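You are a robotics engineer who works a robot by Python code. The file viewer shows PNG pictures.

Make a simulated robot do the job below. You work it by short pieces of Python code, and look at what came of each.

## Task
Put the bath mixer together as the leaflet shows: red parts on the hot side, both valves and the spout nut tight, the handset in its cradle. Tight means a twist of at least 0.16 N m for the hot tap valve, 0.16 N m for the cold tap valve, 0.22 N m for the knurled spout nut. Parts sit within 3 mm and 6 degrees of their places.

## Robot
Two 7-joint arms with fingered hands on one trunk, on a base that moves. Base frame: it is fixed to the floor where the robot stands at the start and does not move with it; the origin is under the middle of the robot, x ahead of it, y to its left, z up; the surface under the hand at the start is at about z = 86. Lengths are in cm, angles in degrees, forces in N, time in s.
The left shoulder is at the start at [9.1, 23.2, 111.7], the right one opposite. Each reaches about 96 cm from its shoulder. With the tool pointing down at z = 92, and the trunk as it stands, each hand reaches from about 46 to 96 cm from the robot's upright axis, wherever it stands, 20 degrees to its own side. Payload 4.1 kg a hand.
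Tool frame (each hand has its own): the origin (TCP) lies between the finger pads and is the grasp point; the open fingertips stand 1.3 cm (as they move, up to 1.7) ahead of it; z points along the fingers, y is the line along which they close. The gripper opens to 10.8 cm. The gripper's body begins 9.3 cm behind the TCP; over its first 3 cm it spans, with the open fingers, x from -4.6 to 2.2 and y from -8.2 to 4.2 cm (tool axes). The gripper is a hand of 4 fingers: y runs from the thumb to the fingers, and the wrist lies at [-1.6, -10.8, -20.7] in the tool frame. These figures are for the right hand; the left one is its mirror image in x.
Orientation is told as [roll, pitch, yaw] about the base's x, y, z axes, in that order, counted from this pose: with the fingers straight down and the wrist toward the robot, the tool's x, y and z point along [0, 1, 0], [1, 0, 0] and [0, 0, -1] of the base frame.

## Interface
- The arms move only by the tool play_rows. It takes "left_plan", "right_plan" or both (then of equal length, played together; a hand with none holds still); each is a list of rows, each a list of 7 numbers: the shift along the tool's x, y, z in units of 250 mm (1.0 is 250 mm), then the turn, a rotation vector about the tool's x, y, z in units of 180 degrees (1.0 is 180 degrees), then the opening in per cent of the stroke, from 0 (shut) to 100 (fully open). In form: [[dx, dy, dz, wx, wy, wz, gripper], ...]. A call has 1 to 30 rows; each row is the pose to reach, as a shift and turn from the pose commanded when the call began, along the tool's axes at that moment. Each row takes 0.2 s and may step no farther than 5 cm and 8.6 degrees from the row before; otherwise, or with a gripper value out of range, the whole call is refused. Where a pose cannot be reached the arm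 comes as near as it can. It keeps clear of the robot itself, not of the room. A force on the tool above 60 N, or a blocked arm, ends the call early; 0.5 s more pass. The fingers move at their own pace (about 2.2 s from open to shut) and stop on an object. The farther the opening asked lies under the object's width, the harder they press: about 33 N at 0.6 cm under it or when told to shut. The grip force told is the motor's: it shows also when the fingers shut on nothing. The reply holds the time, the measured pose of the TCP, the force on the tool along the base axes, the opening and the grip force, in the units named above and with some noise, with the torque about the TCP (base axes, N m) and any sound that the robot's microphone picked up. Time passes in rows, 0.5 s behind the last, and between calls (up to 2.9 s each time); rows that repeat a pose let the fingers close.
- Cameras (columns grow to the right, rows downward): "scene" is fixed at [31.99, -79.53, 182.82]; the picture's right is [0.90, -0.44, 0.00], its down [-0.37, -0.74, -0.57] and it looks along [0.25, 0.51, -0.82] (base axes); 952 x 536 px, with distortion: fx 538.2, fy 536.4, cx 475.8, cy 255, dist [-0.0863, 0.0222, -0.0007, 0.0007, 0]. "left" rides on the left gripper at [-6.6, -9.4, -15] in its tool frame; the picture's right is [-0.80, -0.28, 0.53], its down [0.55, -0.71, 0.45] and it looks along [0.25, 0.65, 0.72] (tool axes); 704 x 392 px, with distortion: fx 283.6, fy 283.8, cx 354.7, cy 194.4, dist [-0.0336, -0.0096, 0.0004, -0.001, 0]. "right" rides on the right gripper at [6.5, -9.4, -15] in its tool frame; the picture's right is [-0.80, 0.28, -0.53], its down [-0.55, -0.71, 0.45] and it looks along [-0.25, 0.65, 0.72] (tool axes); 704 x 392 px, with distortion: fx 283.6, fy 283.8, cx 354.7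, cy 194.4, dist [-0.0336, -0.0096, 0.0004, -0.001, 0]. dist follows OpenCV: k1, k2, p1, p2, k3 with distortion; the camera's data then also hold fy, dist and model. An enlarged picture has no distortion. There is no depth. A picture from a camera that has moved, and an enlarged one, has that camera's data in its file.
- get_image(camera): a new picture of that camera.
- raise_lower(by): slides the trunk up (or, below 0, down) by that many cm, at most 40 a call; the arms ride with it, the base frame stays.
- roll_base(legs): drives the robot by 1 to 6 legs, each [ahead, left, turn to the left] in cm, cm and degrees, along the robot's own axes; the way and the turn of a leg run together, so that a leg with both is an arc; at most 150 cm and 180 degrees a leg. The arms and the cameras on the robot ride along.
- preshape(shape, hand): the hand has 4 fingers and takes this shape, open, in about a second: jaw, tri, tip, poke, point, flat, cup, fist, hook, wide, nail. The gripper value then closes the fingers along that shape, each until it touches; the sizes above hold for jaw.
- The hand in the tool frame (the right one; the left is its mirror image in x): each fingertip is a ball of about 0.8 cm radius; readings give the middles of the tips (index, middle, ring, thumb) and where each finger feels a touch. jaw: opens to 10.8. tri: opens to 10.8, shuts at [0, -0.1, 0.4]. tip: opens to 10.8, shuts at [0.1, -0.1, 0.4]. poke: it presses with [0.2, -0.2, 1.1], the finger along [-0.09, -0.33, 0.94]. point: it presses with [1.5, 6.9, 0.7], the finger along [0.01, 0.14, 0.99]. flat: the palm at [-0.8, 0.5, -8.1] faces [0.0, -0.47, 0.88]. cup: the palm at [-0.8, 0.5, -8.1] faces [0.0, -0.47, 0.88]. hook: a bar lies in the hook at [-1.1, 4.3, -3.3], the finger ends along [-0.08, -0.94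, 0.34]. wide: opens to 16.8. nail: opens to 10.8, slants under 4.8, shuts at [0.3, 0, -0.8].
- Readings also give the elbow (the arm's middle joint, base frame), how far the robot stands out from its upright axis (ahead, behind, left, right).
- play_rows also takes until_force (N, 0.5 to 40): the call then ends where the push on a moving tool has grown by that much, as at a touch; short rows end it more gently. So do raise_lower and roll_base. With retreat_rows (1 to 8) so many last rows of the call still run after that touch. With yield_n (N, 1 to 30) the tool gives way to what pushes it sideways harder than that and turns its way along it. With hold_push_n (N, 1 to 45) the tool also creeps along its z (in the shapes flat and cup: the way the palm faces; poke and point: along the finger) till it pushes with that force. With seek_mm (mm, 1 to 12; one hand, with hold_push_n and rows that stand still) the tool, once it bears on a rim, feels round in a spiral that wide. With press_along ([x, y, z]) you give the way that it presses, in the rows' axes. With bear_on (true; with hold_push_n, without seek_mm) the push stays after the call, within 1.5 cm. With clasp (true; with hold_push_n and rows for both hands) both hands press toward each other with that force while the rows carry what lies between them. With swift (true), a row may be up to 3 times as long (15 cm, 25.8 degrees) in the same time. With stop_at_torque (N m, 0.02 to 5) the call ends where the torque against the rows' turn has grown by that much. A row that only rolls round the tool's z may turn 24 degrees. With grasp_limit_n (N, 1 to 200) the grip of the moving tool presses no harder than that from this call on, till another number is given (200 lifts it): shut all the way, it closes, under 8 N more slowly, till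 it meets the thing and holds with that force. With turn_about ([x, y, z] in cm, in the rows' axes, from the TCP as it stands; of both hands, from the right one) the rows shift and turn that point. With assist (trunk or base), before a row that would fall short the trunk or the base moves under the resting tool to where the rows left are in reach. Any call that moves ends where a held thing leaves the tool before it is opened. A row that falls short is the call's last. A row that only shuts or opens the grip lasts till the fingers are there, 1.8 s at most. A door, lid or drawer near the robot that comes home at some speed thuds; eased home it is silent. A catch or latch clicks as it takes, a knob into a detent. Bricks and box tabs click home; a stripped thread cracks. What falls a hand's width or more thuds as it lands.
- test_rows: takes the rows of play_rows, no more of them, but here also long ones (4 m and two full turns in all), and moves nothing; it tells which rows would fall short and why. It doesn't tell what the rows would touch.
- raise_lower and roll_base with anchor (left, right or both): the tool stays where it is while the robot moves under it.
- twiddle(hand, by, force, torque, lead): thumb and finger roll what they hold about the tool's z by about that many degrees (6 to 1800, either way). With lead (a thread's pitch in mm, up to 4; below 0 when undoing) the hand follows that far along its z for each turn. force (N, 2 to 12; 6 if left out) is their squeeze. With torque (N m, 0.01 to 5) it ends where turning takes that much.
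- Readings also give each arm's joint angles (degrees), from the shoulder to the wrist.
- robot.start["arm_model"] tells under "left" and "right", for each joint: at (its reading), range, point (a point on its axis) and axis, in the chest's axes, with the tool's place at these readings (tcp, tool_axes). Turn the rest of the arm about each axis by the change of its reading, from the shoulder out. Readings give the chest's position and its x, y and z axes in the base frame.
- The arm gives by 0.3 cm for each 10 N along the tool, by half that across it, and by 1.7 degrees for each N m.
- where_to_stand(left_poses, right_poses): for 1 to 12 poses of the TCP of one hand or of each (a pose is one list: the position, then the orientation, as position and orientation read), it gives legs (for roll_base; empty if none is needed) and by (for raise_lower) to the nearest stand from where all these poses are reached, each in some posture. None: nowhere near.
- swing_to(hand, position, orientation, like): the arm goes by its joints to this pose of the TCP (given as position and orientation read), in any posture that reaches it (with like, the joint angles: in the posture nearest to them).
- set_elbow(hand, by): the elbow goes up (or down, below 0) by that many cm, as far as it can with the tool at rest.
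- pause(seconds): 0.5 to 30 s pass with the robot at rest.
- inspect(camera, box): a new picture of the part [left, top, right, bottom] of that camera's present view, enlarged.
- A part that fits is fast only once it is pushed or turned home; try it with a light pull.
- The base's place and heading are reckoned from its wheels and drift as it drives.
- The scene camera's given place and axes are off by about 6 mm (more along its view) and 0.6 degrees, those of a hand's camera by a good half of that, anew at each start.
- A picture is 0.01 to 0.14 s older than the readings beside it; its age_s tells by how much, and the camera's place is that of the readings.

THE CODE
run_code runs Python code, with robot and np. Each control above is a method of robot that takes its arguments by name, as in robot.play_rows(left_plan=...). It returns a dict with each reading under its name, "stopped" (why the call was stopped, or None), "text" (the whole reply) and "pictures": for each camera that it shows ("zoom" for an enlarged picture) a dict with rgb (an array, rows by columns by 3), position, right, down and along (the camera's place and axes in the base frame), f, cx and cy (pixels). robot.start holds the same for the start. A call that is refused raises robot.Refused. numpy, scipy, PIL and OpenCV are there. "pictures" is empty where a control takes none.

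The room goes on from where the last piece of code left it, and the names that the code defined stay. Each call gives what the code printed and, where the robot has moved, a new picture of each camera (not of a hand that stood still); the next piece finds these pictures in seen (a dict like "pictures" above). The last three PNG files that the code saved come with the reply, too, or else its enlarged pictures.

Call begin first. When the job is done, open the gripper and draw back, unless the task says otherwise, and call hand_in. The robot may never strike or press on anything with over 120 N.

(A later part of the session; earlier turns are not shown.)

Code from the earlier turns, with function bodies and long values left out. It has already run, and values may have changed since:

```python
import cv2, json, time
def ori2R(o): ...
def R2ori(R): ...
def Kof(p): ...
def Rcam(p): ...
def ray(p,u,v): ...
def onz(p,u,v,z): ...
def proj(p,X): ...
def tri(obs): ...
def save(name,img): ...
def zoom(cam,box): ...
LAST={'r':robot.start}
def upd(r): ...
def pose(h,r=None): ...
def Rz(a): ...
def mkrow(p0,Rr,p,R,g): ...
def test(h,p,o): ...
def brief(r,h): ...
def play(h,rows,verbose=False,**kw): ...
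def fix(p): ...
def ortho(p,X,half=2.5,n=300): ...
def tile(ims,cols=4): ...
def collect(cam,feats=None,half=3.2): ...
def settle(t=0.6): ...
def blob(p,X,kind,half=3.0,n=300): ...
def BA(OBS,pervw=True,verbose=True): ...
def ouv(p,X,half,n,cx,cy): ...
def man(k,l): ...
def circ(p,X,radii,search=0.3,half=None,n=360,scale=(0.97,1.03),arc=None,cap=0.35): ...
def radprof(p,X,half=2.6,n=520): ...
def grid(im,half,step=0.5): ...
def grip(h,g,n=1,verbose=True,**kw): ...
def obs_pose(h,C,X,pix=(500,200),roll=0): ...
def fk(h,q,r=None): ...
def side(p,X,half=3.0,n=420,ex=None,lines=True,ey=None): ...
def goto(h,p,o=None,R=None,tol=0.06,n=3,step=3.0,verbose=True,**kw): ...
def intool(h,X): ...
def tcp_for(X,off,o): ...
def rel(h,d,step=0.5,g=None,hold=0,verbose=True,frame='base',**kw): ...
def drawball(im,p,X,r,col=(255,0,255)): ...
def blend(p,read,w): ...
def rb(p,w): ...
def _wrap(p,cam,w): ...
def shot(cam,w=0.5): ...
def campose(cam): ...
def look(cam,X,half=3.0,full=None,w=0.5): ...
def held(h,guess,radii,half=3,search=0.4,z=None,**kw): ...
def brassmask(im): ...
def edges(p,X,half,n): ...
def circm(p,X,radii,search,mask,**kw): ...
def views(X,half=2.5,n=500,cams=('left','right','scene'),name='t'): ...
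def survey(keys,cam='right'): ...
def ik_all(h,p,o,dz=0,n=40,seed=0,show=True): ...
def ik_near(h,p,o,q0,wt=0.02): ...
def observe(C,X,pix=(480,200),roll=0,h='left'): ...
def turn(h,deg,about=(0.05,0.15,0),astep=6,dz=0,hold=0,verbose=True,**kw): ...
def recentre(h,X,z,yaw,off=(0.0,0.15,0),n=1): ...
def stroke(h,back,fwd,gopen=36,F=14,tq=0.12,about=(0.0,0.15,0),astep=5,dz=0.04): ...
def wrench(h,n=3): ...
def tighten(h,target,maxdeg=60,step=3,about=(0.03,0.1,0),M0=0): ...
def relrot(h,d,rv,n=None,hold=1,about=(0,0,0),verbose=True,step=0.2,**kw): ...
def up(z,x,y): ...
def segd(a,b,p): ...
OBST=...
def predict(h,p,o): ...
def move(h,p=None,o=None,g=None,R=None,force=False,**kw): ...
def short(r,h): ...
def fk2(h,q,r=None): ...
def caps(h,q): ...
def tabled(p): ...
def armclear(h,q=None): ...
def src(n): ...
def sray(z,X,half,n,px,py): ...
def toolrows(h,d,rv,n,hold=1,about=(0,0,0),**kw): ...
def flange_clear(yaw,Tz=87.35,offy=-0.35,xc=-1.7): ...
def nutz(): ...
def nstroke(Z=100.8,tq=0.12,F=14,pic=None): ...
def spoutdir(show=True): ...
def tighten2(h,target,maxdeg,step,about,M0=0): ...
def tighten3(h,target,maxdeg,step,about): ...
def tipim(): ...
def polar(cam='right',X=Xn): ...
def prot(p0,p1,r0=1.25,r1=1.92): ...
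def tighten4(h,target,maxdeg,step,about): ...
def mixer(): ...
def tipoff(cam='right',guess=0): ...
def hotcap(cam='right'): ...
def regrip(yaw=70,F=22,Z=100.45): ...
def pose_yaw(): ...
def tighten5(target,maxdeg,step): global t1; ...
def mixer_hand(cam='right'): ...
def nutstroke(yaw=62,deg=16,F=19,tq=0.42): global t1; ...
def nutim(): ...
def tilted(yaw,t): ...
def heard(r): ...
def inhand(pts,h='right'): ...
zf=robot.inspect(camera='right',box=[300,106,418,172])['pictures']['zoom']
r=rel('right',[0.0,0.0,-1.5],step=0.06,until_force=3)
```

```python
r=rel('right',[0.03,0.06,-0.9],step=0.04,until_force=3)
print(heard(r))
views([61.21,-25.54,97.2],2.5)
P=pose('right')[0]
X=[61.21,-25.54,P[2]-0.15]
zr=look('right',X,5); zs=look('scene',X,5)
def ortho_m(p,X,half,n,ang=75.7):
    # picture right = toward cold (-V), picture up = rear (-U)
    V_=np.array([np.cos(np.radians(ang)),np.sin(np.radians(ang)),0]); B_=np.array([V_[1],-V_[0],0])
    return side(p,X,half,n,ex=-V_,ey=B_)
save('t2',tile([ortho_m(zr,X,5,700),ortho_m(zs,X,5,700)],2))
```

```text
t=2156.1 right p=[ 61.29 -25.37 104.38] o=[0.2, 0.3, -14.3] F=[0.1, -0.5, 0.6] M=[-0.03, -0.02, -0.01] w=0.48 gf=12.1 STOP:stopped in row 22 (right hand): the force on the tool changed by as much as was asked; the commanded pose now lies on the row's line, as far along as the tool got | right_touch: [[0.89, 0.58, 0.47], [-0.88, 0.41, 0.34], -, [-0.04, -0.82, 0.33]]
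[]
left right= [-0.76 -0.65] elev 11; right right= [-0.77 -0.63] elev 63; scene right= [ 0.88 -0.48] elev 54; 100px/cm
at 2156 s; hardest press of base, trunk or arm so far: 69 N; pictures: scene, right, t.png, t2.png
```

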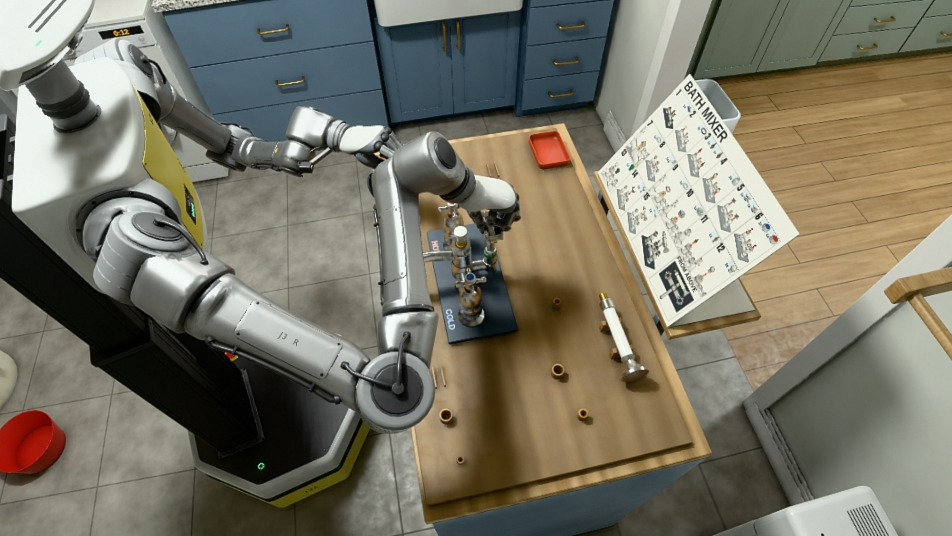

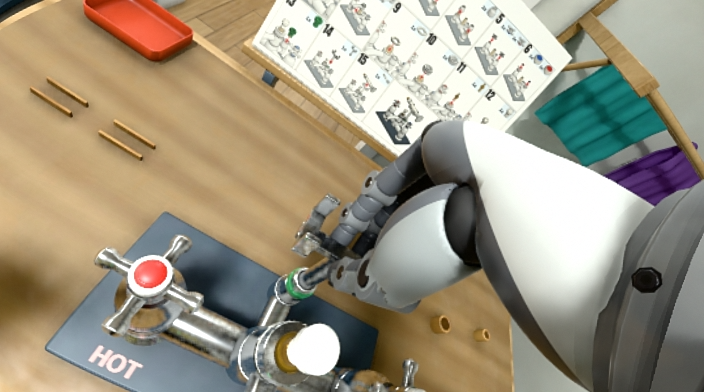

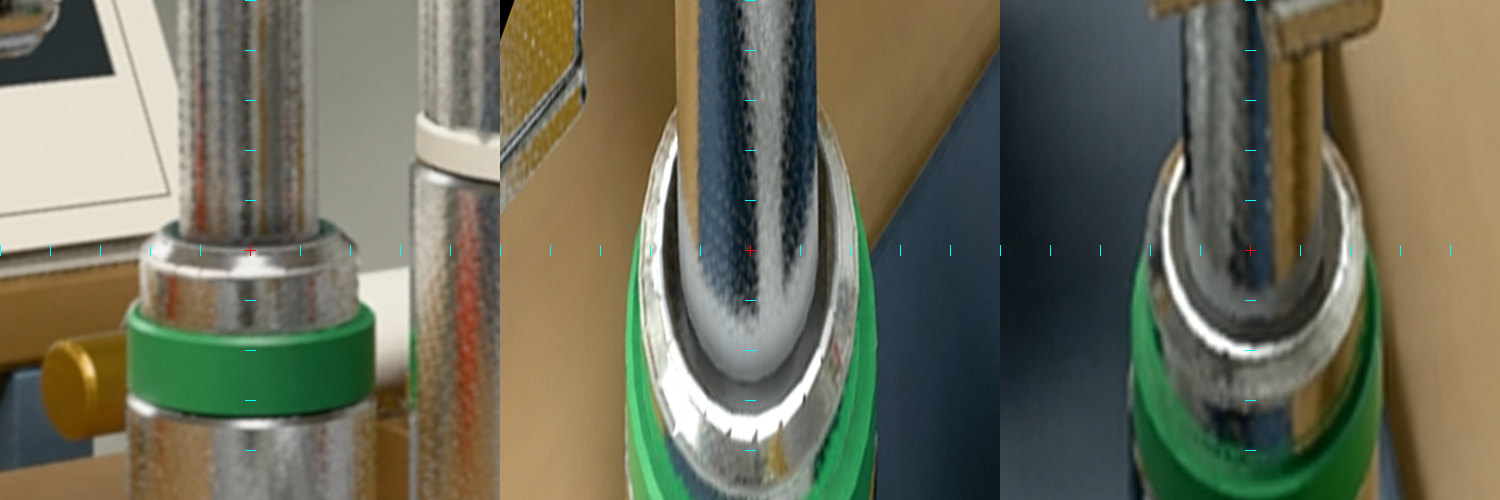

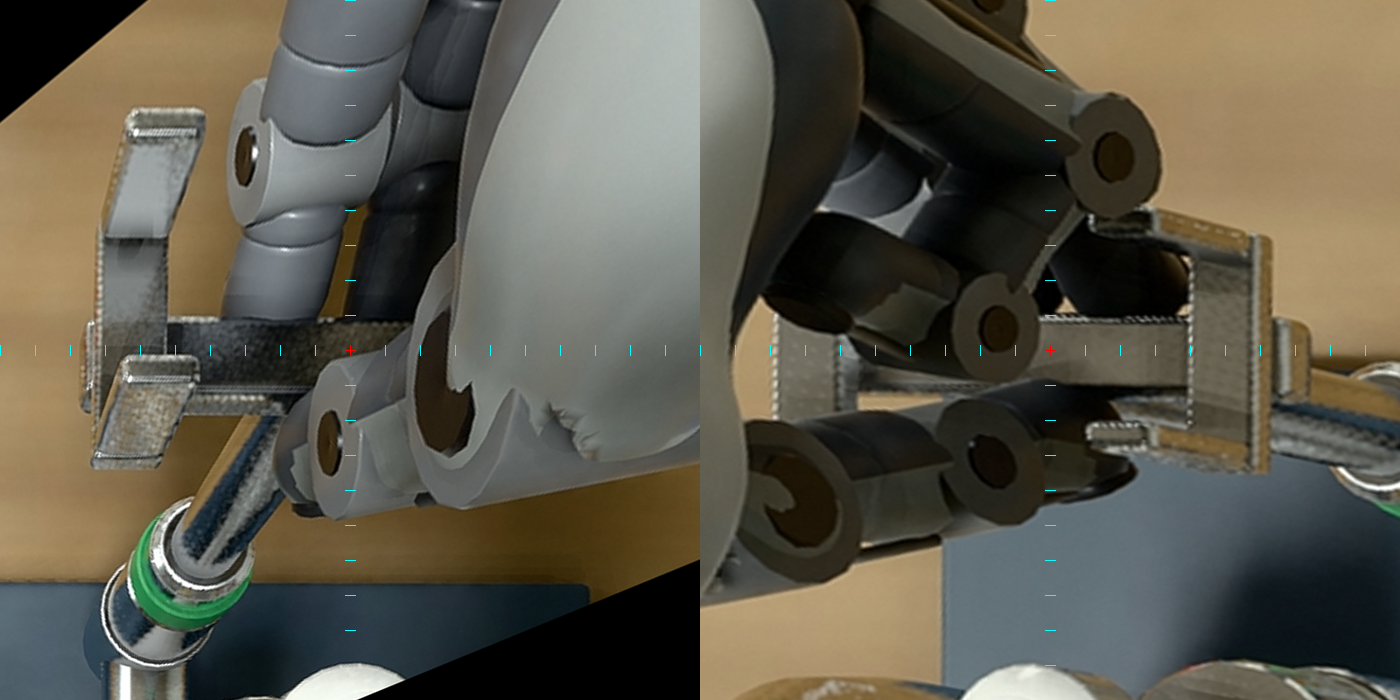

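```python
r=rel('right',[0,0,-0.5],step=0.03,until_force=6)
print(heard(r))
r=grip('right',18,n=3)
r=rel('right',[0,0,5],step=0.4,until_force=3)
views([61.21,-25.54,100.5],7,n=600)
```

```text
t=2158.6 right p=[ 61.25 -25.6  104.28] o=[0.2, 0.2, -14.3] F=[0.8, -1.9, 1.7] M=[0.01, -0.01, -0.02] w=0.56 gf=12.3 STOP:stopped in row 10 (right hand): the force on the tool changed by as much as was asked; the commanded pose now lies on the row's line, as far along as the tool got | heard: snap | right_touch: [[0.87, 0.54, 0.53], [-0.95, 0.39, 0.39], -, [-0.03, -0.88, 0.36]]
['heard: snap']
t=2160.1 right p=[ 61.37 -25.49 104.19] o=[0.2, 0.3, -14.3] F=[0.45, -0.93, 0.75] M=[0.02, -0.01, 0.0] w=2.02 gf=0.1 | right joints allow a turn about the tool's z of: [80.0, -250.0] | hardest press of base, trunk or arm so far: 69 N | stops so far: 1 [[0.96, 1.68, 0.45], [-0.94, 1.69, 0.39], [-2.71, -0.86, -6.03], [-0.17, -1.89, 0.31]]
t=2163.3 right p=[ 61.36 -25.54 109.37] o=[0.2, 0.3, -14.3] F=[0.6, 0.4, -0.3] M=[0.0, 0.0, 0.0] w=2.03 gf=0.0
left right= [-0.76 -0.65] elev 7; right right= [-0.78 -0.63] elev 65; scene right= [ 0.88 -0.48] elev 53; 43px/cm
at 2163 s; hardest press of base, trunk or arm so far: 69 N; pictures: scene, right, t.png
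```

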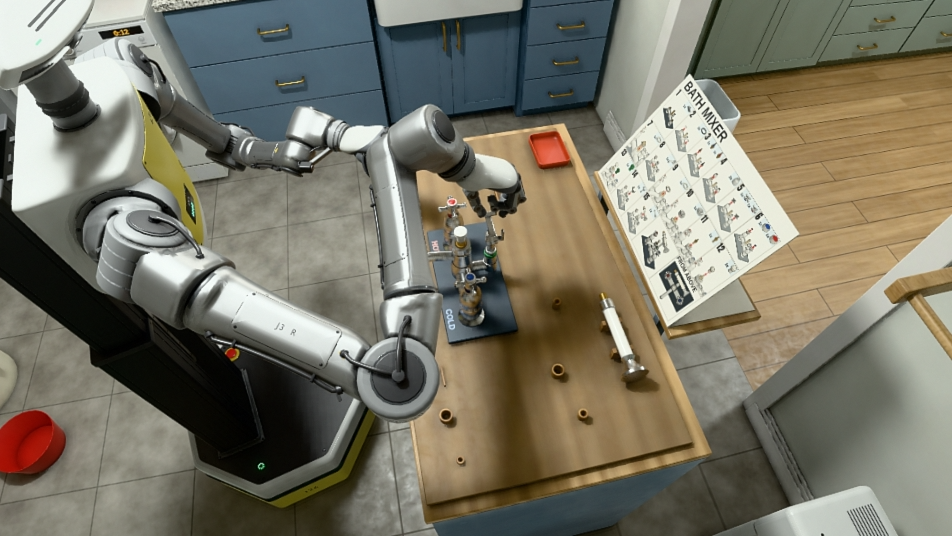

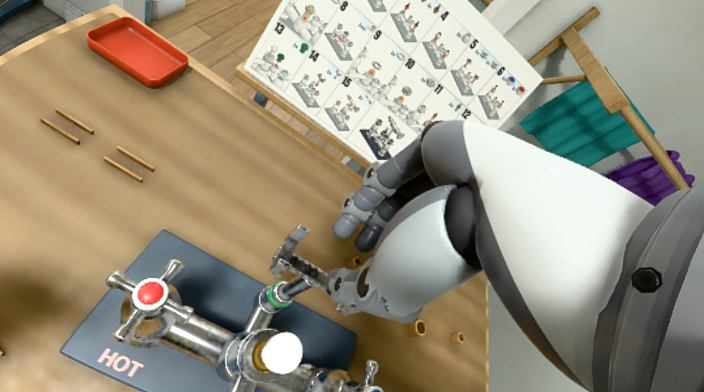

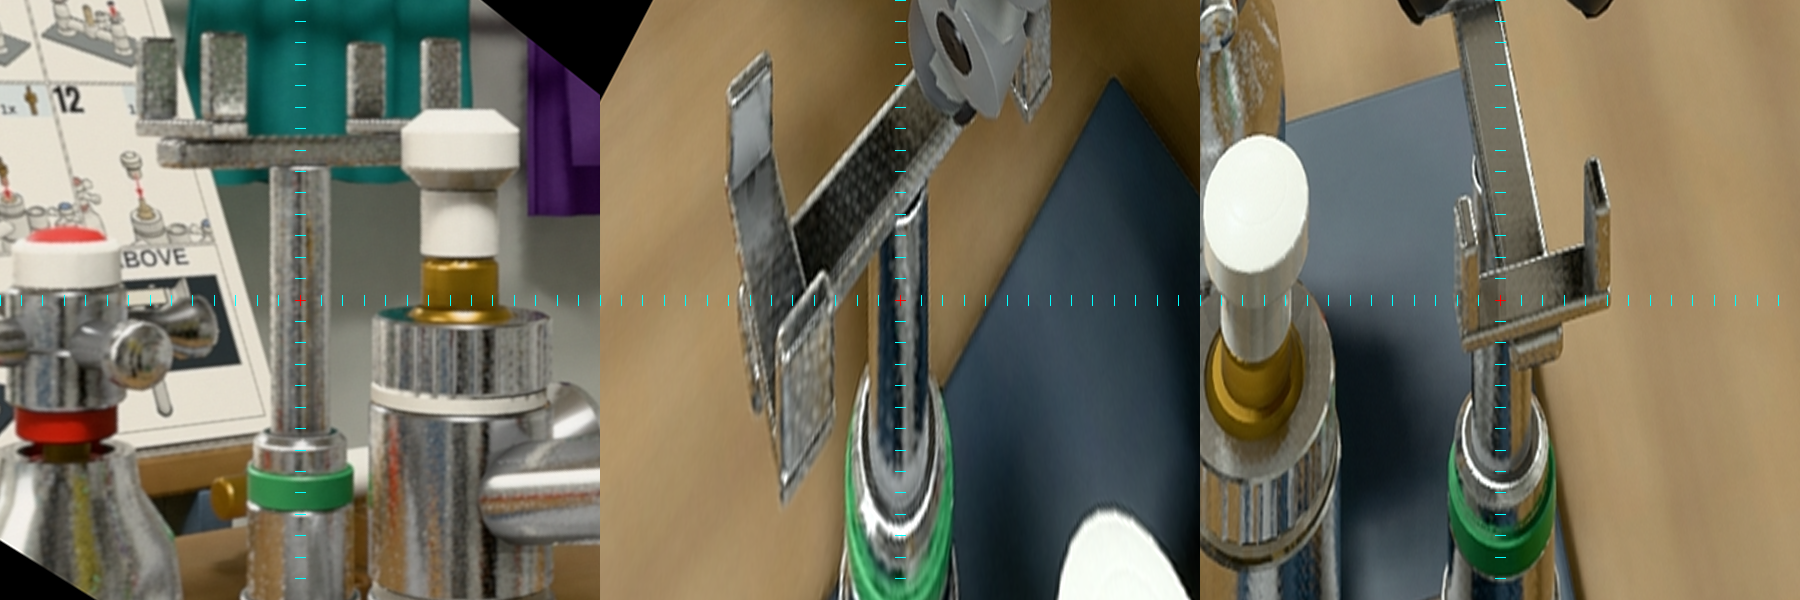

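```python
r=rel('right',[0,0,2.5],step=1.0)
r=robot.preshape(shape='tip',hand='right'); LAST['r']=r
r=grip('right',0,n=10,grasp_limit_n=20)
r=move('right',[61.25,-25.5,111],[0,0,74],step=1.5)
r=goto('right',[61.21,-25.50,106.0],[0,0,74],step=0.8)
print(armclear('right'))
views([61.21,-25.54,104.5],4,n=600)
```

```text
t=2164.4 right p=[ 61.3  -25.52 111.82] o=[0.2, 0.2, -14.3] F=[-0.1, -0.1, 0.0] M=[0.0, 0.03, -0.02] w=2.03 gf=0.1
t=2171.2 right p=[ 61.32 -25.52 111.79] o=[0.2, 0.3, -14.3] F=[0.07, 0.07, 0.07] M=[0.01, 0.03, 0.01] w=0.03 gf=19.8 | right joints allow a turn about the tool's z of: [90.0, -240.0] | hardest press of base, trunk or arm so far: 69 N | stops so far: 1 [[0.17, 0.43, 0.43], [-0.94, -0.36, -6.16], [-2.66, -0.52, -6.95], [0.03, -0.79, 0.39]]
t=2174.7 right p=[ 61.14 -25.57 111.07] o=[-0.3, -0.1, 74.2] F=[0.0, 0.2, -0.6] M=[0.02, -0.01, -0.01] w=0.03 gf=20.1 | right joints allow a turn about the tool's z of: [180.0, -160.0] | hardest press of base, trunk or arm so far: 69 N | stops so far: 1
t=2179.9 right p=[ 60.95 -25.44 106.01] o=[-0.1, 0.2, 73.8] F=[0.6, -0.3, 0.0] M=[-0.03, 0.01, -0.01] w=0.03 gf=20.0
(15.5, 'wrist-post')
left right= [-0.76 -0.65] elev 1; right right= [ 0.6 -0.8] elev 56; scene right= [ 0.88 -0.48] elev 52; 75px/cm
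at 2180 s; hardest press of base, trunk or arm so far: 69 N; pictures: scene, right, t.png
```

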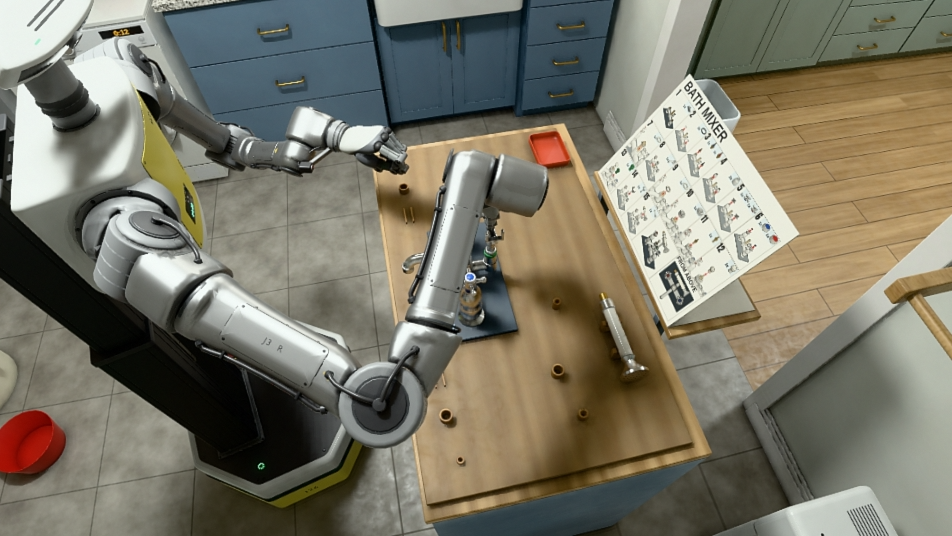

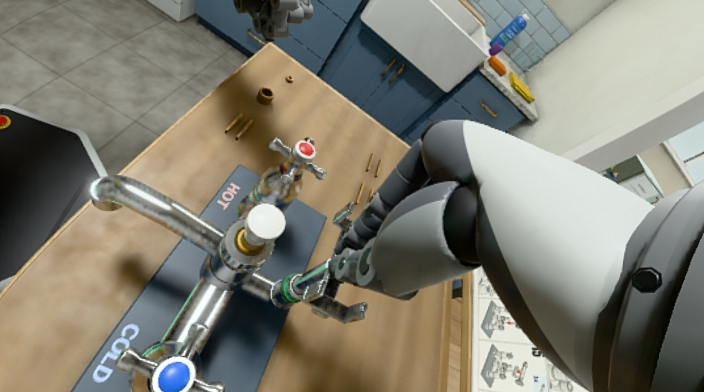

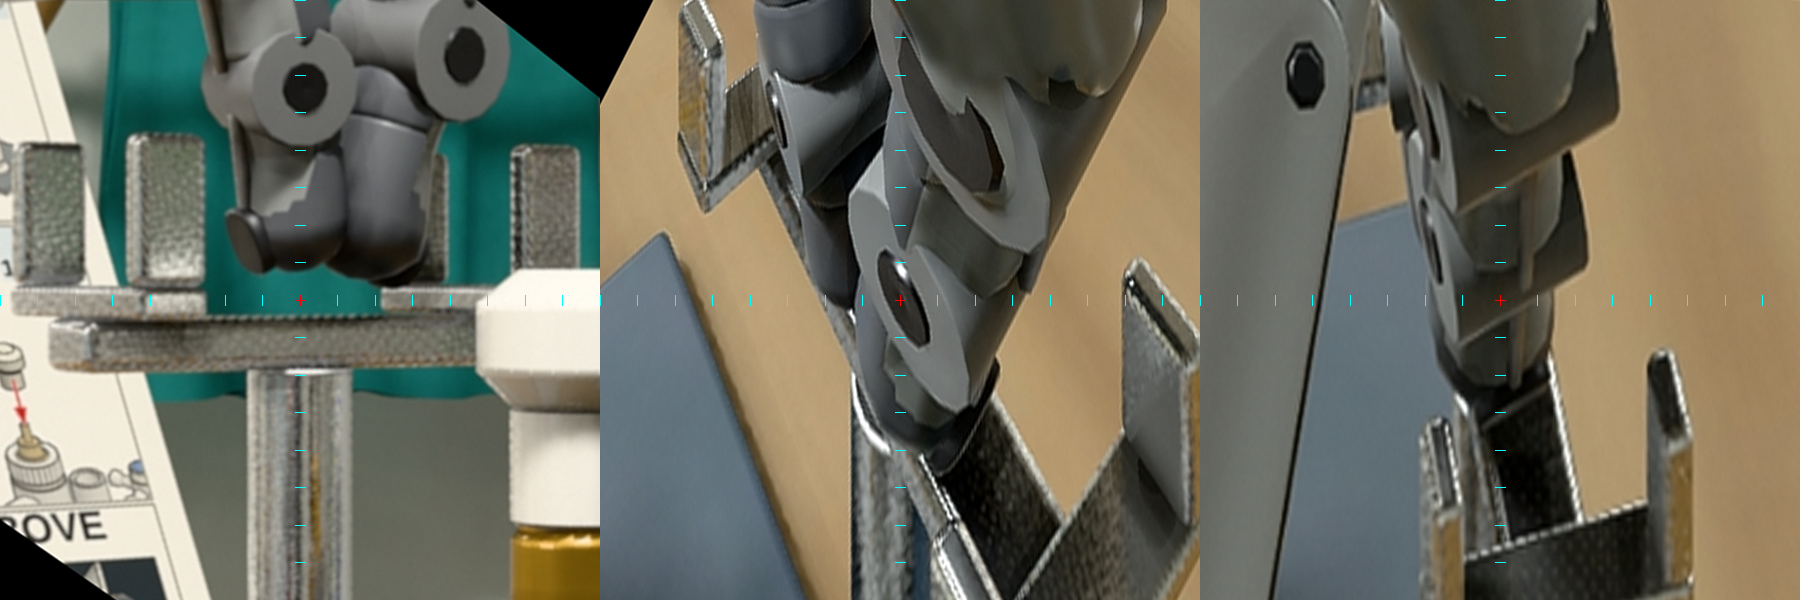

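```python
r=rel('right',[0.32,0.2,-0.1],step=0.15,hold=2)
r=rel('right',[0,0,-1.7],step=0.06,until_force=18)
print(heard(r))
r=rel('right',[0,0,4],step=0.5)
print(heard(r))
views([61.21,-25.54,100.5],7,n=600)
```

```text
t=2183.0 right p=[ 61.47 -25.26 105.86] o=[0.0, 0.2, 73.8] F=[-0.2, -0.08, 0.12] M=[-0.02, -0.03, 0.01] w=0.03 gf=20.0
t=2188.1 right p=[ 61.48 -25.26 105.71] o=[-0.3, 0.6, 73.6] F=[1.1, -0.3, 2.0] M=[-0.03, -0.02, 0.03] w=0.03 gf=20.0 STOP:stopped in row 23 (right hand): the force on the tool changed by as much as was asked; the commanded pose now lies on the row's line, as far along as the tool got
[]
t=2189.9 right p=[ 61.52 -25.25 109.78] o=[-0.3, 0.0, 73.7] F=[0.9, -0.7, 0.0] M=[-0.02, -0.01, -0.01] w=0.03 gf=20.2
[]
left right= [-0.76 -0.65] elev 7; right right= [ 0.6 -0.8] elev 66; scene right= [ 0.88 -0.48] elev 53; 43px/cm
at 2190 s; hardest press of base, trunk or arm so far: 69 N; pictures: scene, right, t.png
```

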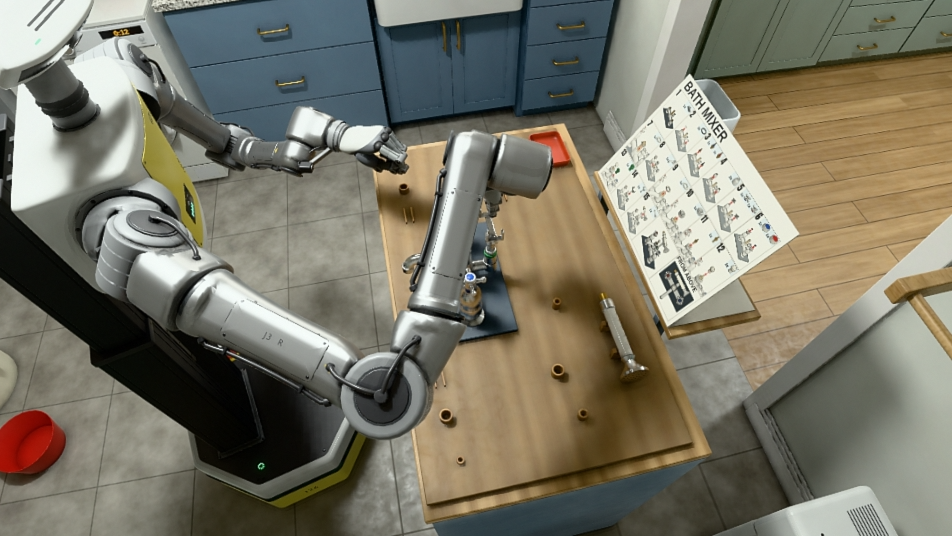

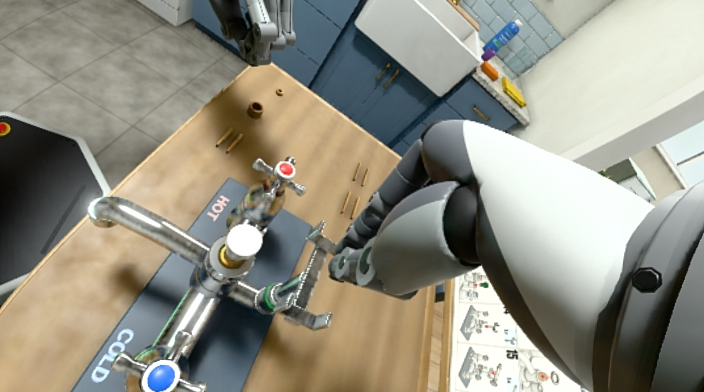

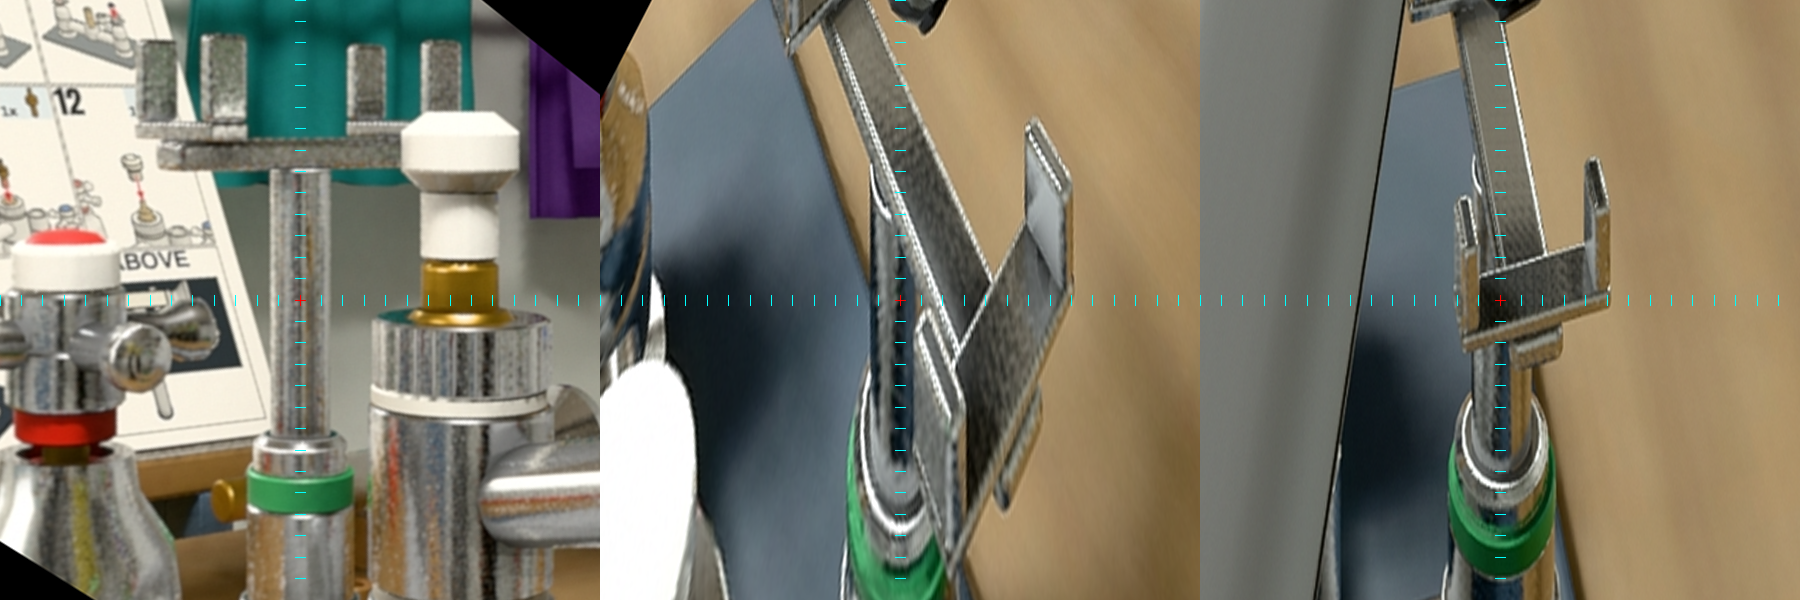

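```python
im=cv2.resize(zf['rgb'],None,fx=2,fy=2,interpolation=cv2.INTER_CUBIC)
g=cv2.cvtColor(im,cv2.COLOR_RGB2GRAY).astype(np.float32)
def edgefit(p0,p1,segs):
    p0=np.array(p0,float);p1=np.array(p1,float);d=(p1-p0);L=np.linalg.norm(d);d/=L;n=np.array([-d[1],d[0]]);pts=[]
    from scipy.ndimage import map_coordinates
    for a,b in segs:
        for s in np.linspace(a,b,15):
            t=np.arange(-8,8,0.25);P=p0+d*L*s+t[:,None]*n
            v=map_coordinates(g,[P[:,1],P[:,0]],order=1);gr=np.abs(np.gradient(v));w=np.maximum(gr-gr.max()*0.5,0)
            pts.append(p0+d*L*s+n*(w@t/w.sum()))
    pts=np.array(pts);c=pts.mean(0);u=np.linalg.svd(pts-c)[2][0]
    return np.cross([*c,1],[*(c+u),1])
top=edgefit((541,128),(1046,521),[(0.03,0.4),(0.85,0.97)]);lft=edgefit((541,128),(347,390),[(0.05,0.95)])
bot=edgefit((347,390),(845,757),[(0.03,0.42),(0.6,0.92)]);rgt=edgefit((1046,521),(853,757),[(0.05,0.9)])
def X_(a,b): c=np.cross(a,b);return c[:2]/c[2]
src=np.float32([X_(top,lft),X_(top,rgt),X_(bot,rgt),X_(bot,lft)]);print(src)
S=60
dst=np.float32([[0,0],[28*S,0],[28*S,14*S],[0,14*S]])+[20,60]
Hm=cv2.getPerspectiveTransform(src,dst.astype(np.float32))
w=cv2.warpPerspective(im,Hm,(28*S+40,14*S+80),flags=cv2.INTER_CUBIC)
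for k in range(-14,15):
    x=int(20+14*S+k*S); cv2.line(w,(x,0),(x,30 if k%5 else 55),(255,0,0),1)
save('lf',w)
```

```text
[[ 538.05  124.93]
 [1046.35  520.83]
 [ 847.16  763.72]
 [ 343.92  390.27]]
at 2190 s; hardest press of base, trunk or arm so far: 69 N; pictures: lf.png
```

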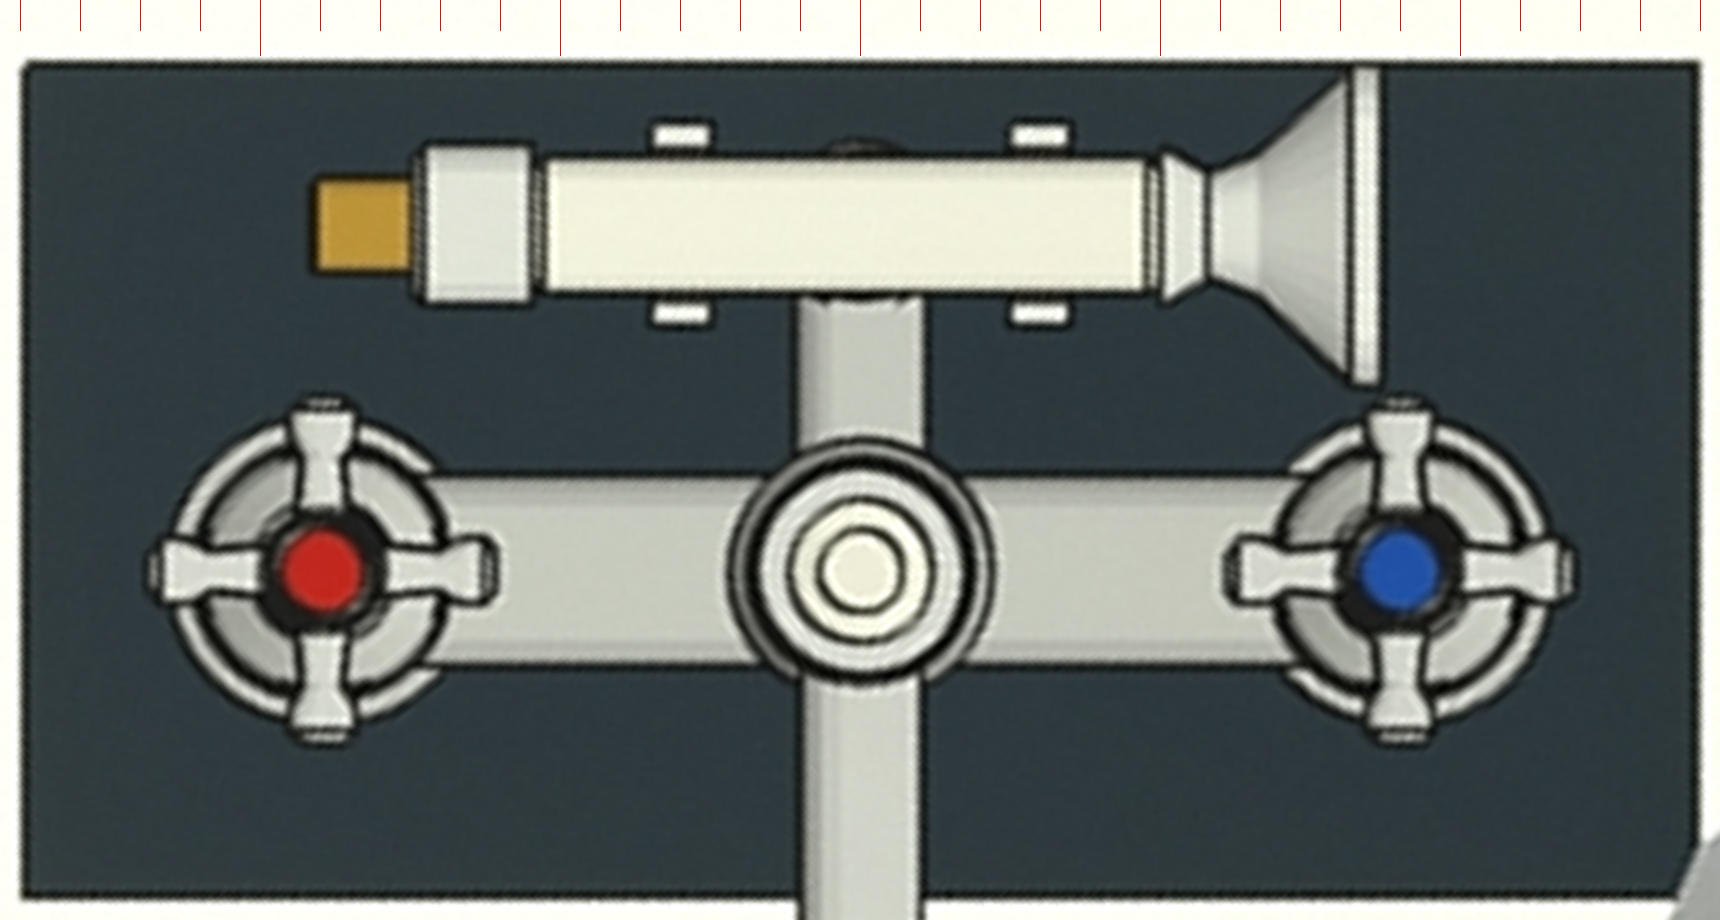

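```python
OBST['cradle']=([61.21,-25.54,103.5],4.2)
r=rel('right',[0,0,4],step=1.5)
print(test('right',[76.6,-49.6,90.4],[0,0,-14])[:300])
r=move('right',[70,-42,113],[0,0,25],step=3)
r=robot.preshape(shape='tri',hand='right'); LAST['r']=r
r=move('right',[76.5,-51.5,101],[0,0,-14],step=3,g=45)
r=settle(1.0)
print(armclear('right'),LAST['r']['right_joint angles'])
X=[76.6,-49.6,90]
zr=look('right',X,9); zs=look('scene',X,9)
def ortho_r(p,X,hw,hh,s=70,ang=75.7):
    V_=np.array([np.cos(np.radians(ang)),np.sin(np.radians(ang)),0]); B_=np.array([V_[1],-V_[0],0])
    a=(np.arange(int(2*hw*s))+0.5)/s-hw; b=(np.arange(int(2*hh*s))+0.5)/s-hh
    P=np.array(X,float)-a[None,:,None]*V_-b[:,None,None]*B_
    uv=proj(p,P.reshape(-1,3)).reshape(len(b),len(a),2).astype(np.float32)
    im=cv2.remap(p['rgb'],uv[...,0],uv[...,1],cv2.INTER_CUBIC)
    cx,cy=int(hw*s),int(hh*s)
    for k in range(-int(hw),int(hw)+1): cv2.line(im,(cx+k*s,cy-5),(cx+k*s,cy+5),(255,0,0) if k%5==0 else (0,200,255),1)
    for k in range(-int(hh),int(hh)+1): cv2.line(im,(cx-5,cy+k*s),(cx+5,cy+k*s),(0,200,255),1)
    return im
save('t',np.vstack([ortho_r(zr,X,11,4),ortho_r(zs,X,11,4)]))
```

```text
t=2192.5 right p=[ 61.36 -25.03 113.59] o=[-0.3, 0.0, 73.6] F=[0.0, -0.2, 0.0] M=[0.02, 0.0, 0.01] w=0.03 gf=19.7
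every row is in reach
t=2195.2 right p=[ 70.17 -42.15 112.76] o=[0.2, -0.1, 25.2] F=[0.3, -0.5, -0.8] M=[-0.03, -0.01, 0.01] w=0.03 gf=19.9 | right joints allow a turn about the tool's z of: [180.0, -80.0] | hardest press of base, trunk or arm so far: 69 N | stops so far: 1
t=2198.1 right p=[ 76.41 -51.67 101.36] o=[-0.2, 0.1, -14.2] F=[-0.2, 0.7, 0.8] M=[0.0, 0.0, 0.0] w=4.84 gf=0.0 | right joints allow a turn about the tool's z of: [100.0, -60.0] | hardest press of base, trunk or arm so far: 69 N | stops so far: 1
(14.5, 'elbow-table') [48.3, 62.3, -38.6, 79.6, 52.4, -65.9, 38.5]
at 2199 s; hardest press of base, trunk or arm so far: 69 N; pictures: scene, right, t.png
```

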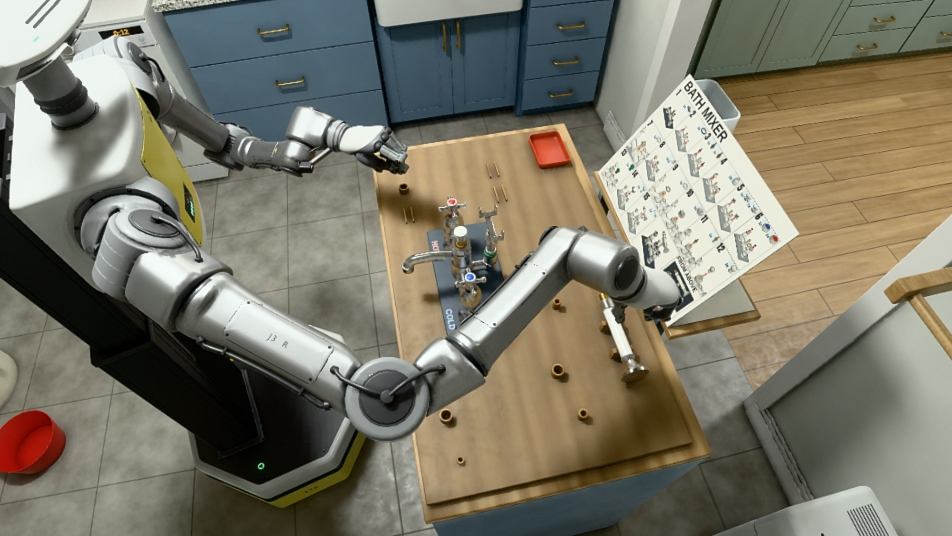

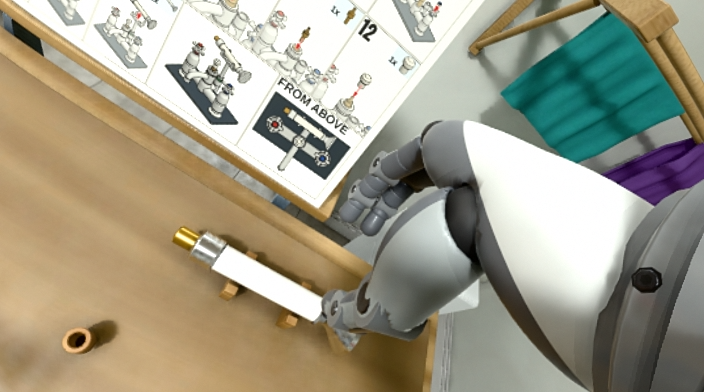

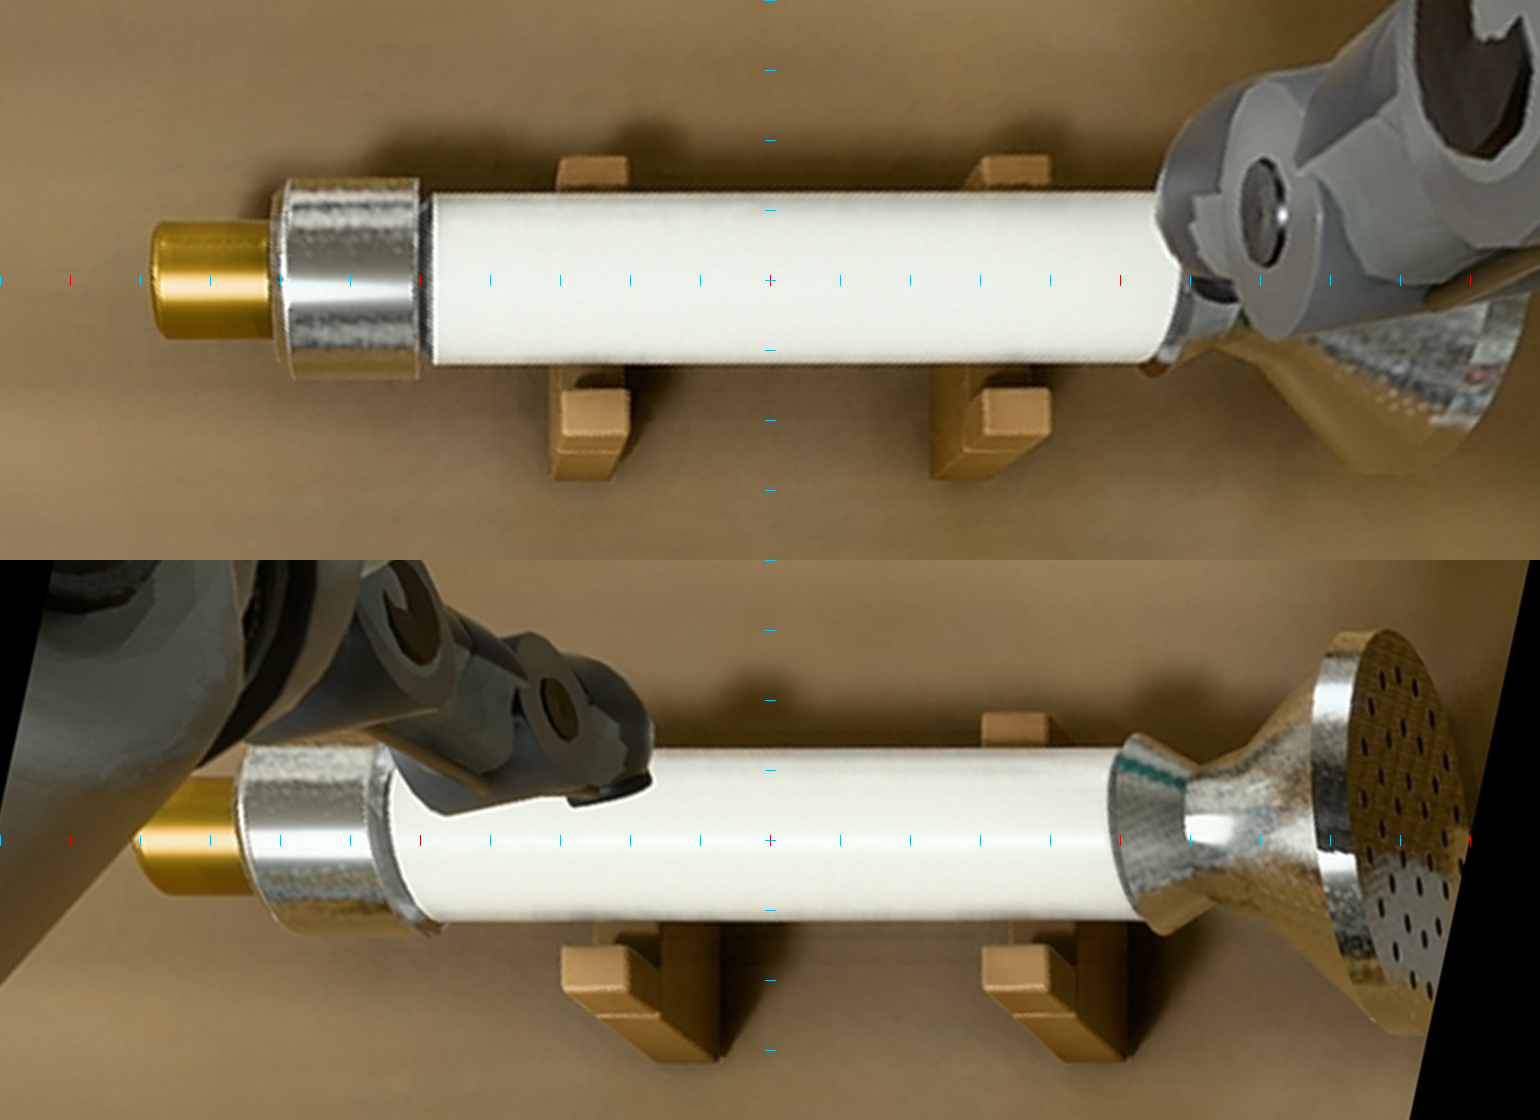

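```python
HS=np.array([76.50,-50.09,90.0])
r=grip('right',38,n=2,verbose=False)
r=goto('right',HS+[0,0,3.5],[0,0,-14.3],step=1.5)
P=pose('right')[0]; print(P-HS)
r=rel('right',[HS[0]-P[0],HS[1]-P[1],-3.2],step=0.2,until_force=3)
print(armclear('right'))
zr=look('right',HS,7); zl=look('left',HS,5)
save('t',np.hstack([ortho_r(zr,HS,7,5),side(zl,HS,5,700)]))
print(LAST['r']['right_fingertips'])
```

```text
t=2205.0 right p=[ 76.52 -49.99  93.51] o=[-0.2, 0.0, -14.2] F=[-0.6, 1.3, 0.5] M=[0.0, 0.0, -0.04] w=4.04 gf=0.0
[0.02 0.1  3.51]
t=2208.9 right p=[ 76.43 -50.14  90.31] o=[-0.2, 0.0, -14.2] F=[-0.3, -0.4, 0.0] M=[0.0, 0.01, -0.01] w=4.04 gf=0.1
(8.7, 'j6-cold')
[[0.82, 2.84, 0.46], [-0.96, 2.81, 0.37], [-2.7, -0.81, -5.89], [-0.15, -2.91, 0.28]]
at 2209 s; hardest press of base, trunk or arm so far: 69 N; pictures: scene, right, t.png
```

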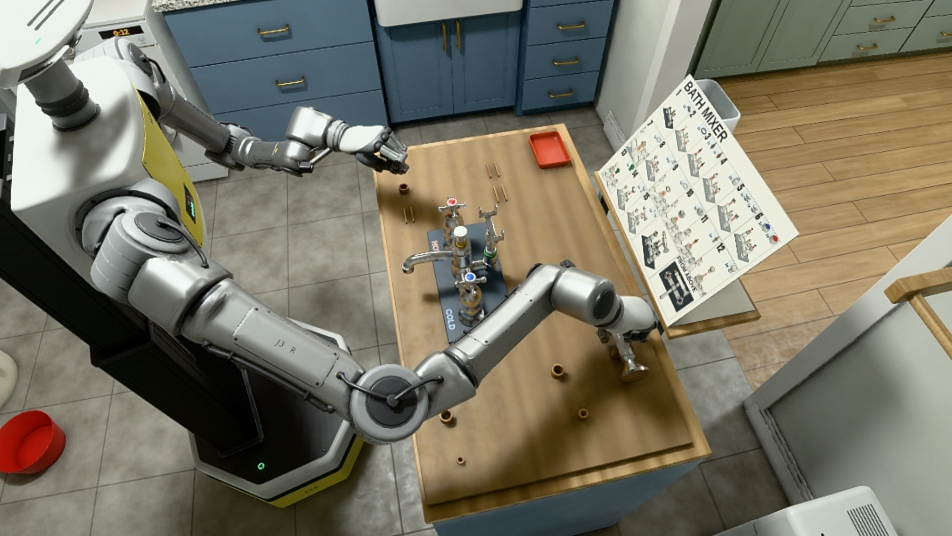

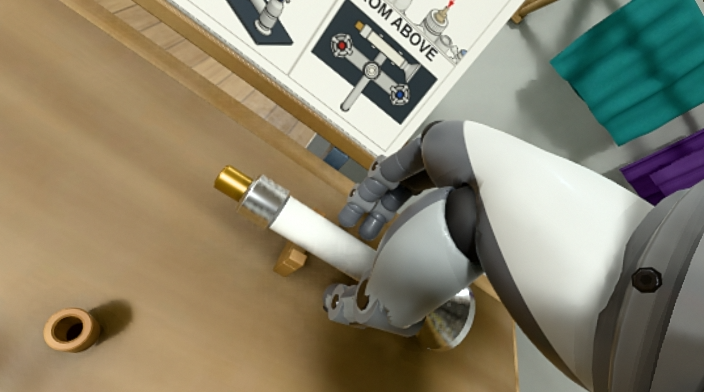

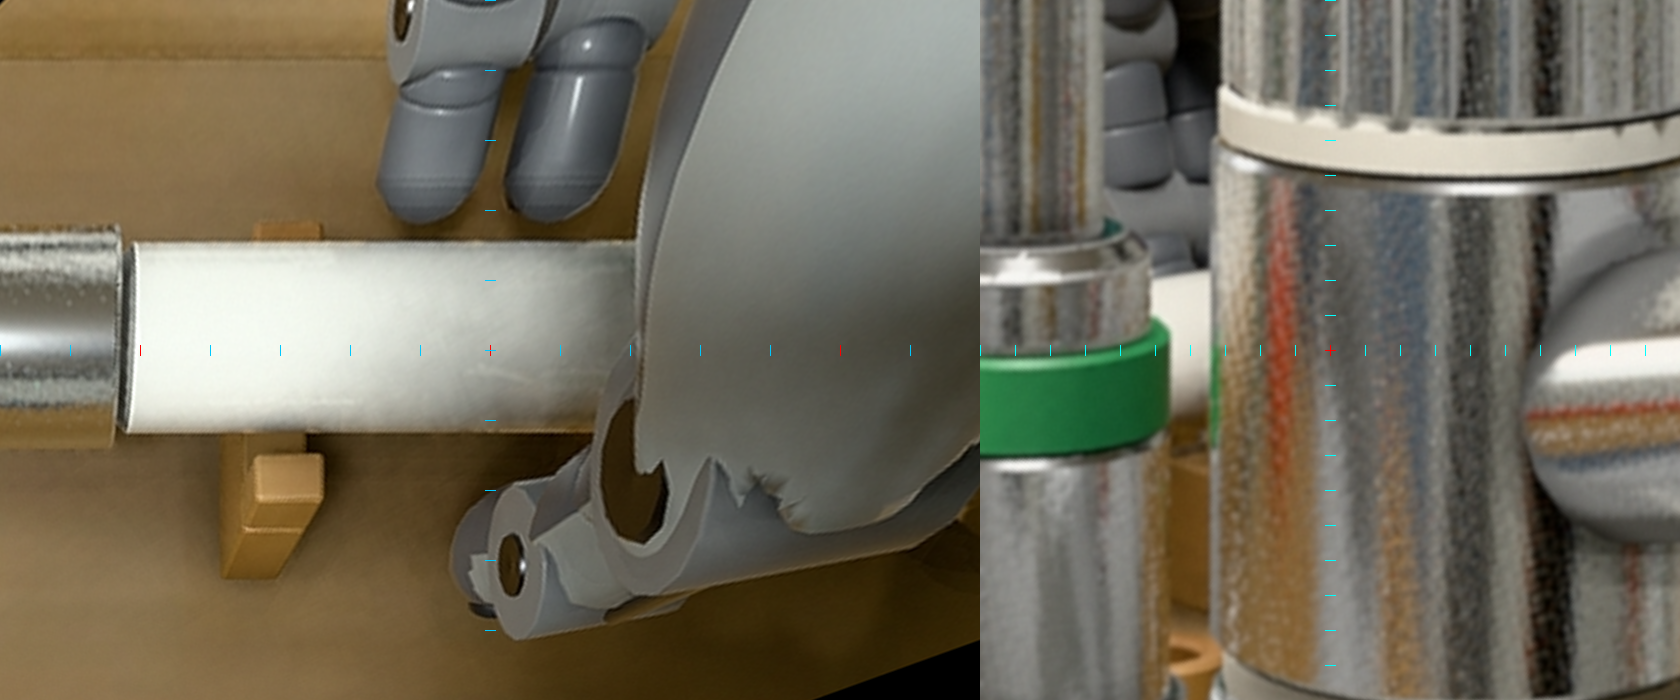

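```python
HS=np.array([76.35,-50.10,90.55])
r=rel('right',[-0.10,0.0,0.4],step=0.15,hold=2)
r=grip('right',0,n=7,grasp_limit_n=6)
r=grip('right',0,n=2,grasp_limit_n=18)
r=rel('right',[0,0,1.0],step=0.1,hold=4)
r=settle(1.0); print(short(r,'right'))
P=pose('right')[0]
X=P+[0,0,-0.15]
zr=look('right',X,9); zs=look('scene',X,9)
save('t',np.vstack([ortho_r(zr,X,11,4),ortho_r(zs,X,11,4)]))
```

```text
t=2210.0 right p=[ 76.35 -50.12  90.81] o=[-0.2, 0.0, -14.2] F=[0.28, -0.2, -0.24] M=[-0.01, 0.01, -0.03] w=4.04 gf=0.0
t=2212.4 right p=[ 76.35 -50.12  90.8 ] o=[-0.2, 0.0, -14.2] F=[0.21, -0.01, 0.14] M=[-0.05, 0.03, 0.02] w=1.87 gf=6.1 | right joints allow a turn about the tool's z of: [90.0, -60.0] | hardest press of base, trunk or arm so far: 69 N | stops so far: 1 | right_touch: [[0.9, 0.86, 0.35], [-0.9, 1.02, 0.4], -, [-0.03, -1.27, 0.25]] [[0.82, 1.46, 0.41], [-0.83, 1.66, 0.4], [-2.68, -0.63, -6.86], [-0.09, -1.91, 0.3]]
t=2213.3 right p=[ 76.35 -50.11  90.81] o=[-0.2, 0.0, -14.2] F=[0.28, 0.12, 0.15] M=[-0.03, 0.01, 0.05] w=1.68 gf=18.2 | right joints allow a turn about the tool's z of: [90.0, -60.0] | hardest press of base, trunk or arm so far: 69 N | stops so far: 1 | right_touch: [[0.84, 0.99, 0.41], [-1.01, 1.01, 0.41], -, [-0.07, -1.27, 0.31]] [[0.82, 1.46, 0.41], [-1.02, 1.51, 0.51], [-2.64, -0.42, -7.07], [-0.14, -1.79, 0.33]]
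t=2216.6 right p=[ 76.38 -50.21  91.64] o=[-0.2, 0.0, -14.2] F=[-0.06, 0.02, -1.73] M=[0.05, 0.01, -0.03] w=1.61 gf=18.6 | right_touch: [[1.01, 0.98, 0.43], [-0.92, 1.02, 0.51], -, [-0.03, -1.3, 0.26]]
t=2217.6 right p=[ 76.37 -50.21  91.64] o=[-0.2, 0.0, -14.2] F=[-0.13, -0.06, -1.53] M=[0.06, -0.01, 0.0] w=1.61 gf=17.8 | right_touch: [[0.95, 1.01, 0.45], [-0.93, 0.99, 0.48], -, [-0.03, -1.37, 0.31]]
at 2218 s; hardest press of base, trunk or arm so far: 69 N; pictures: scene, right, t.png
```

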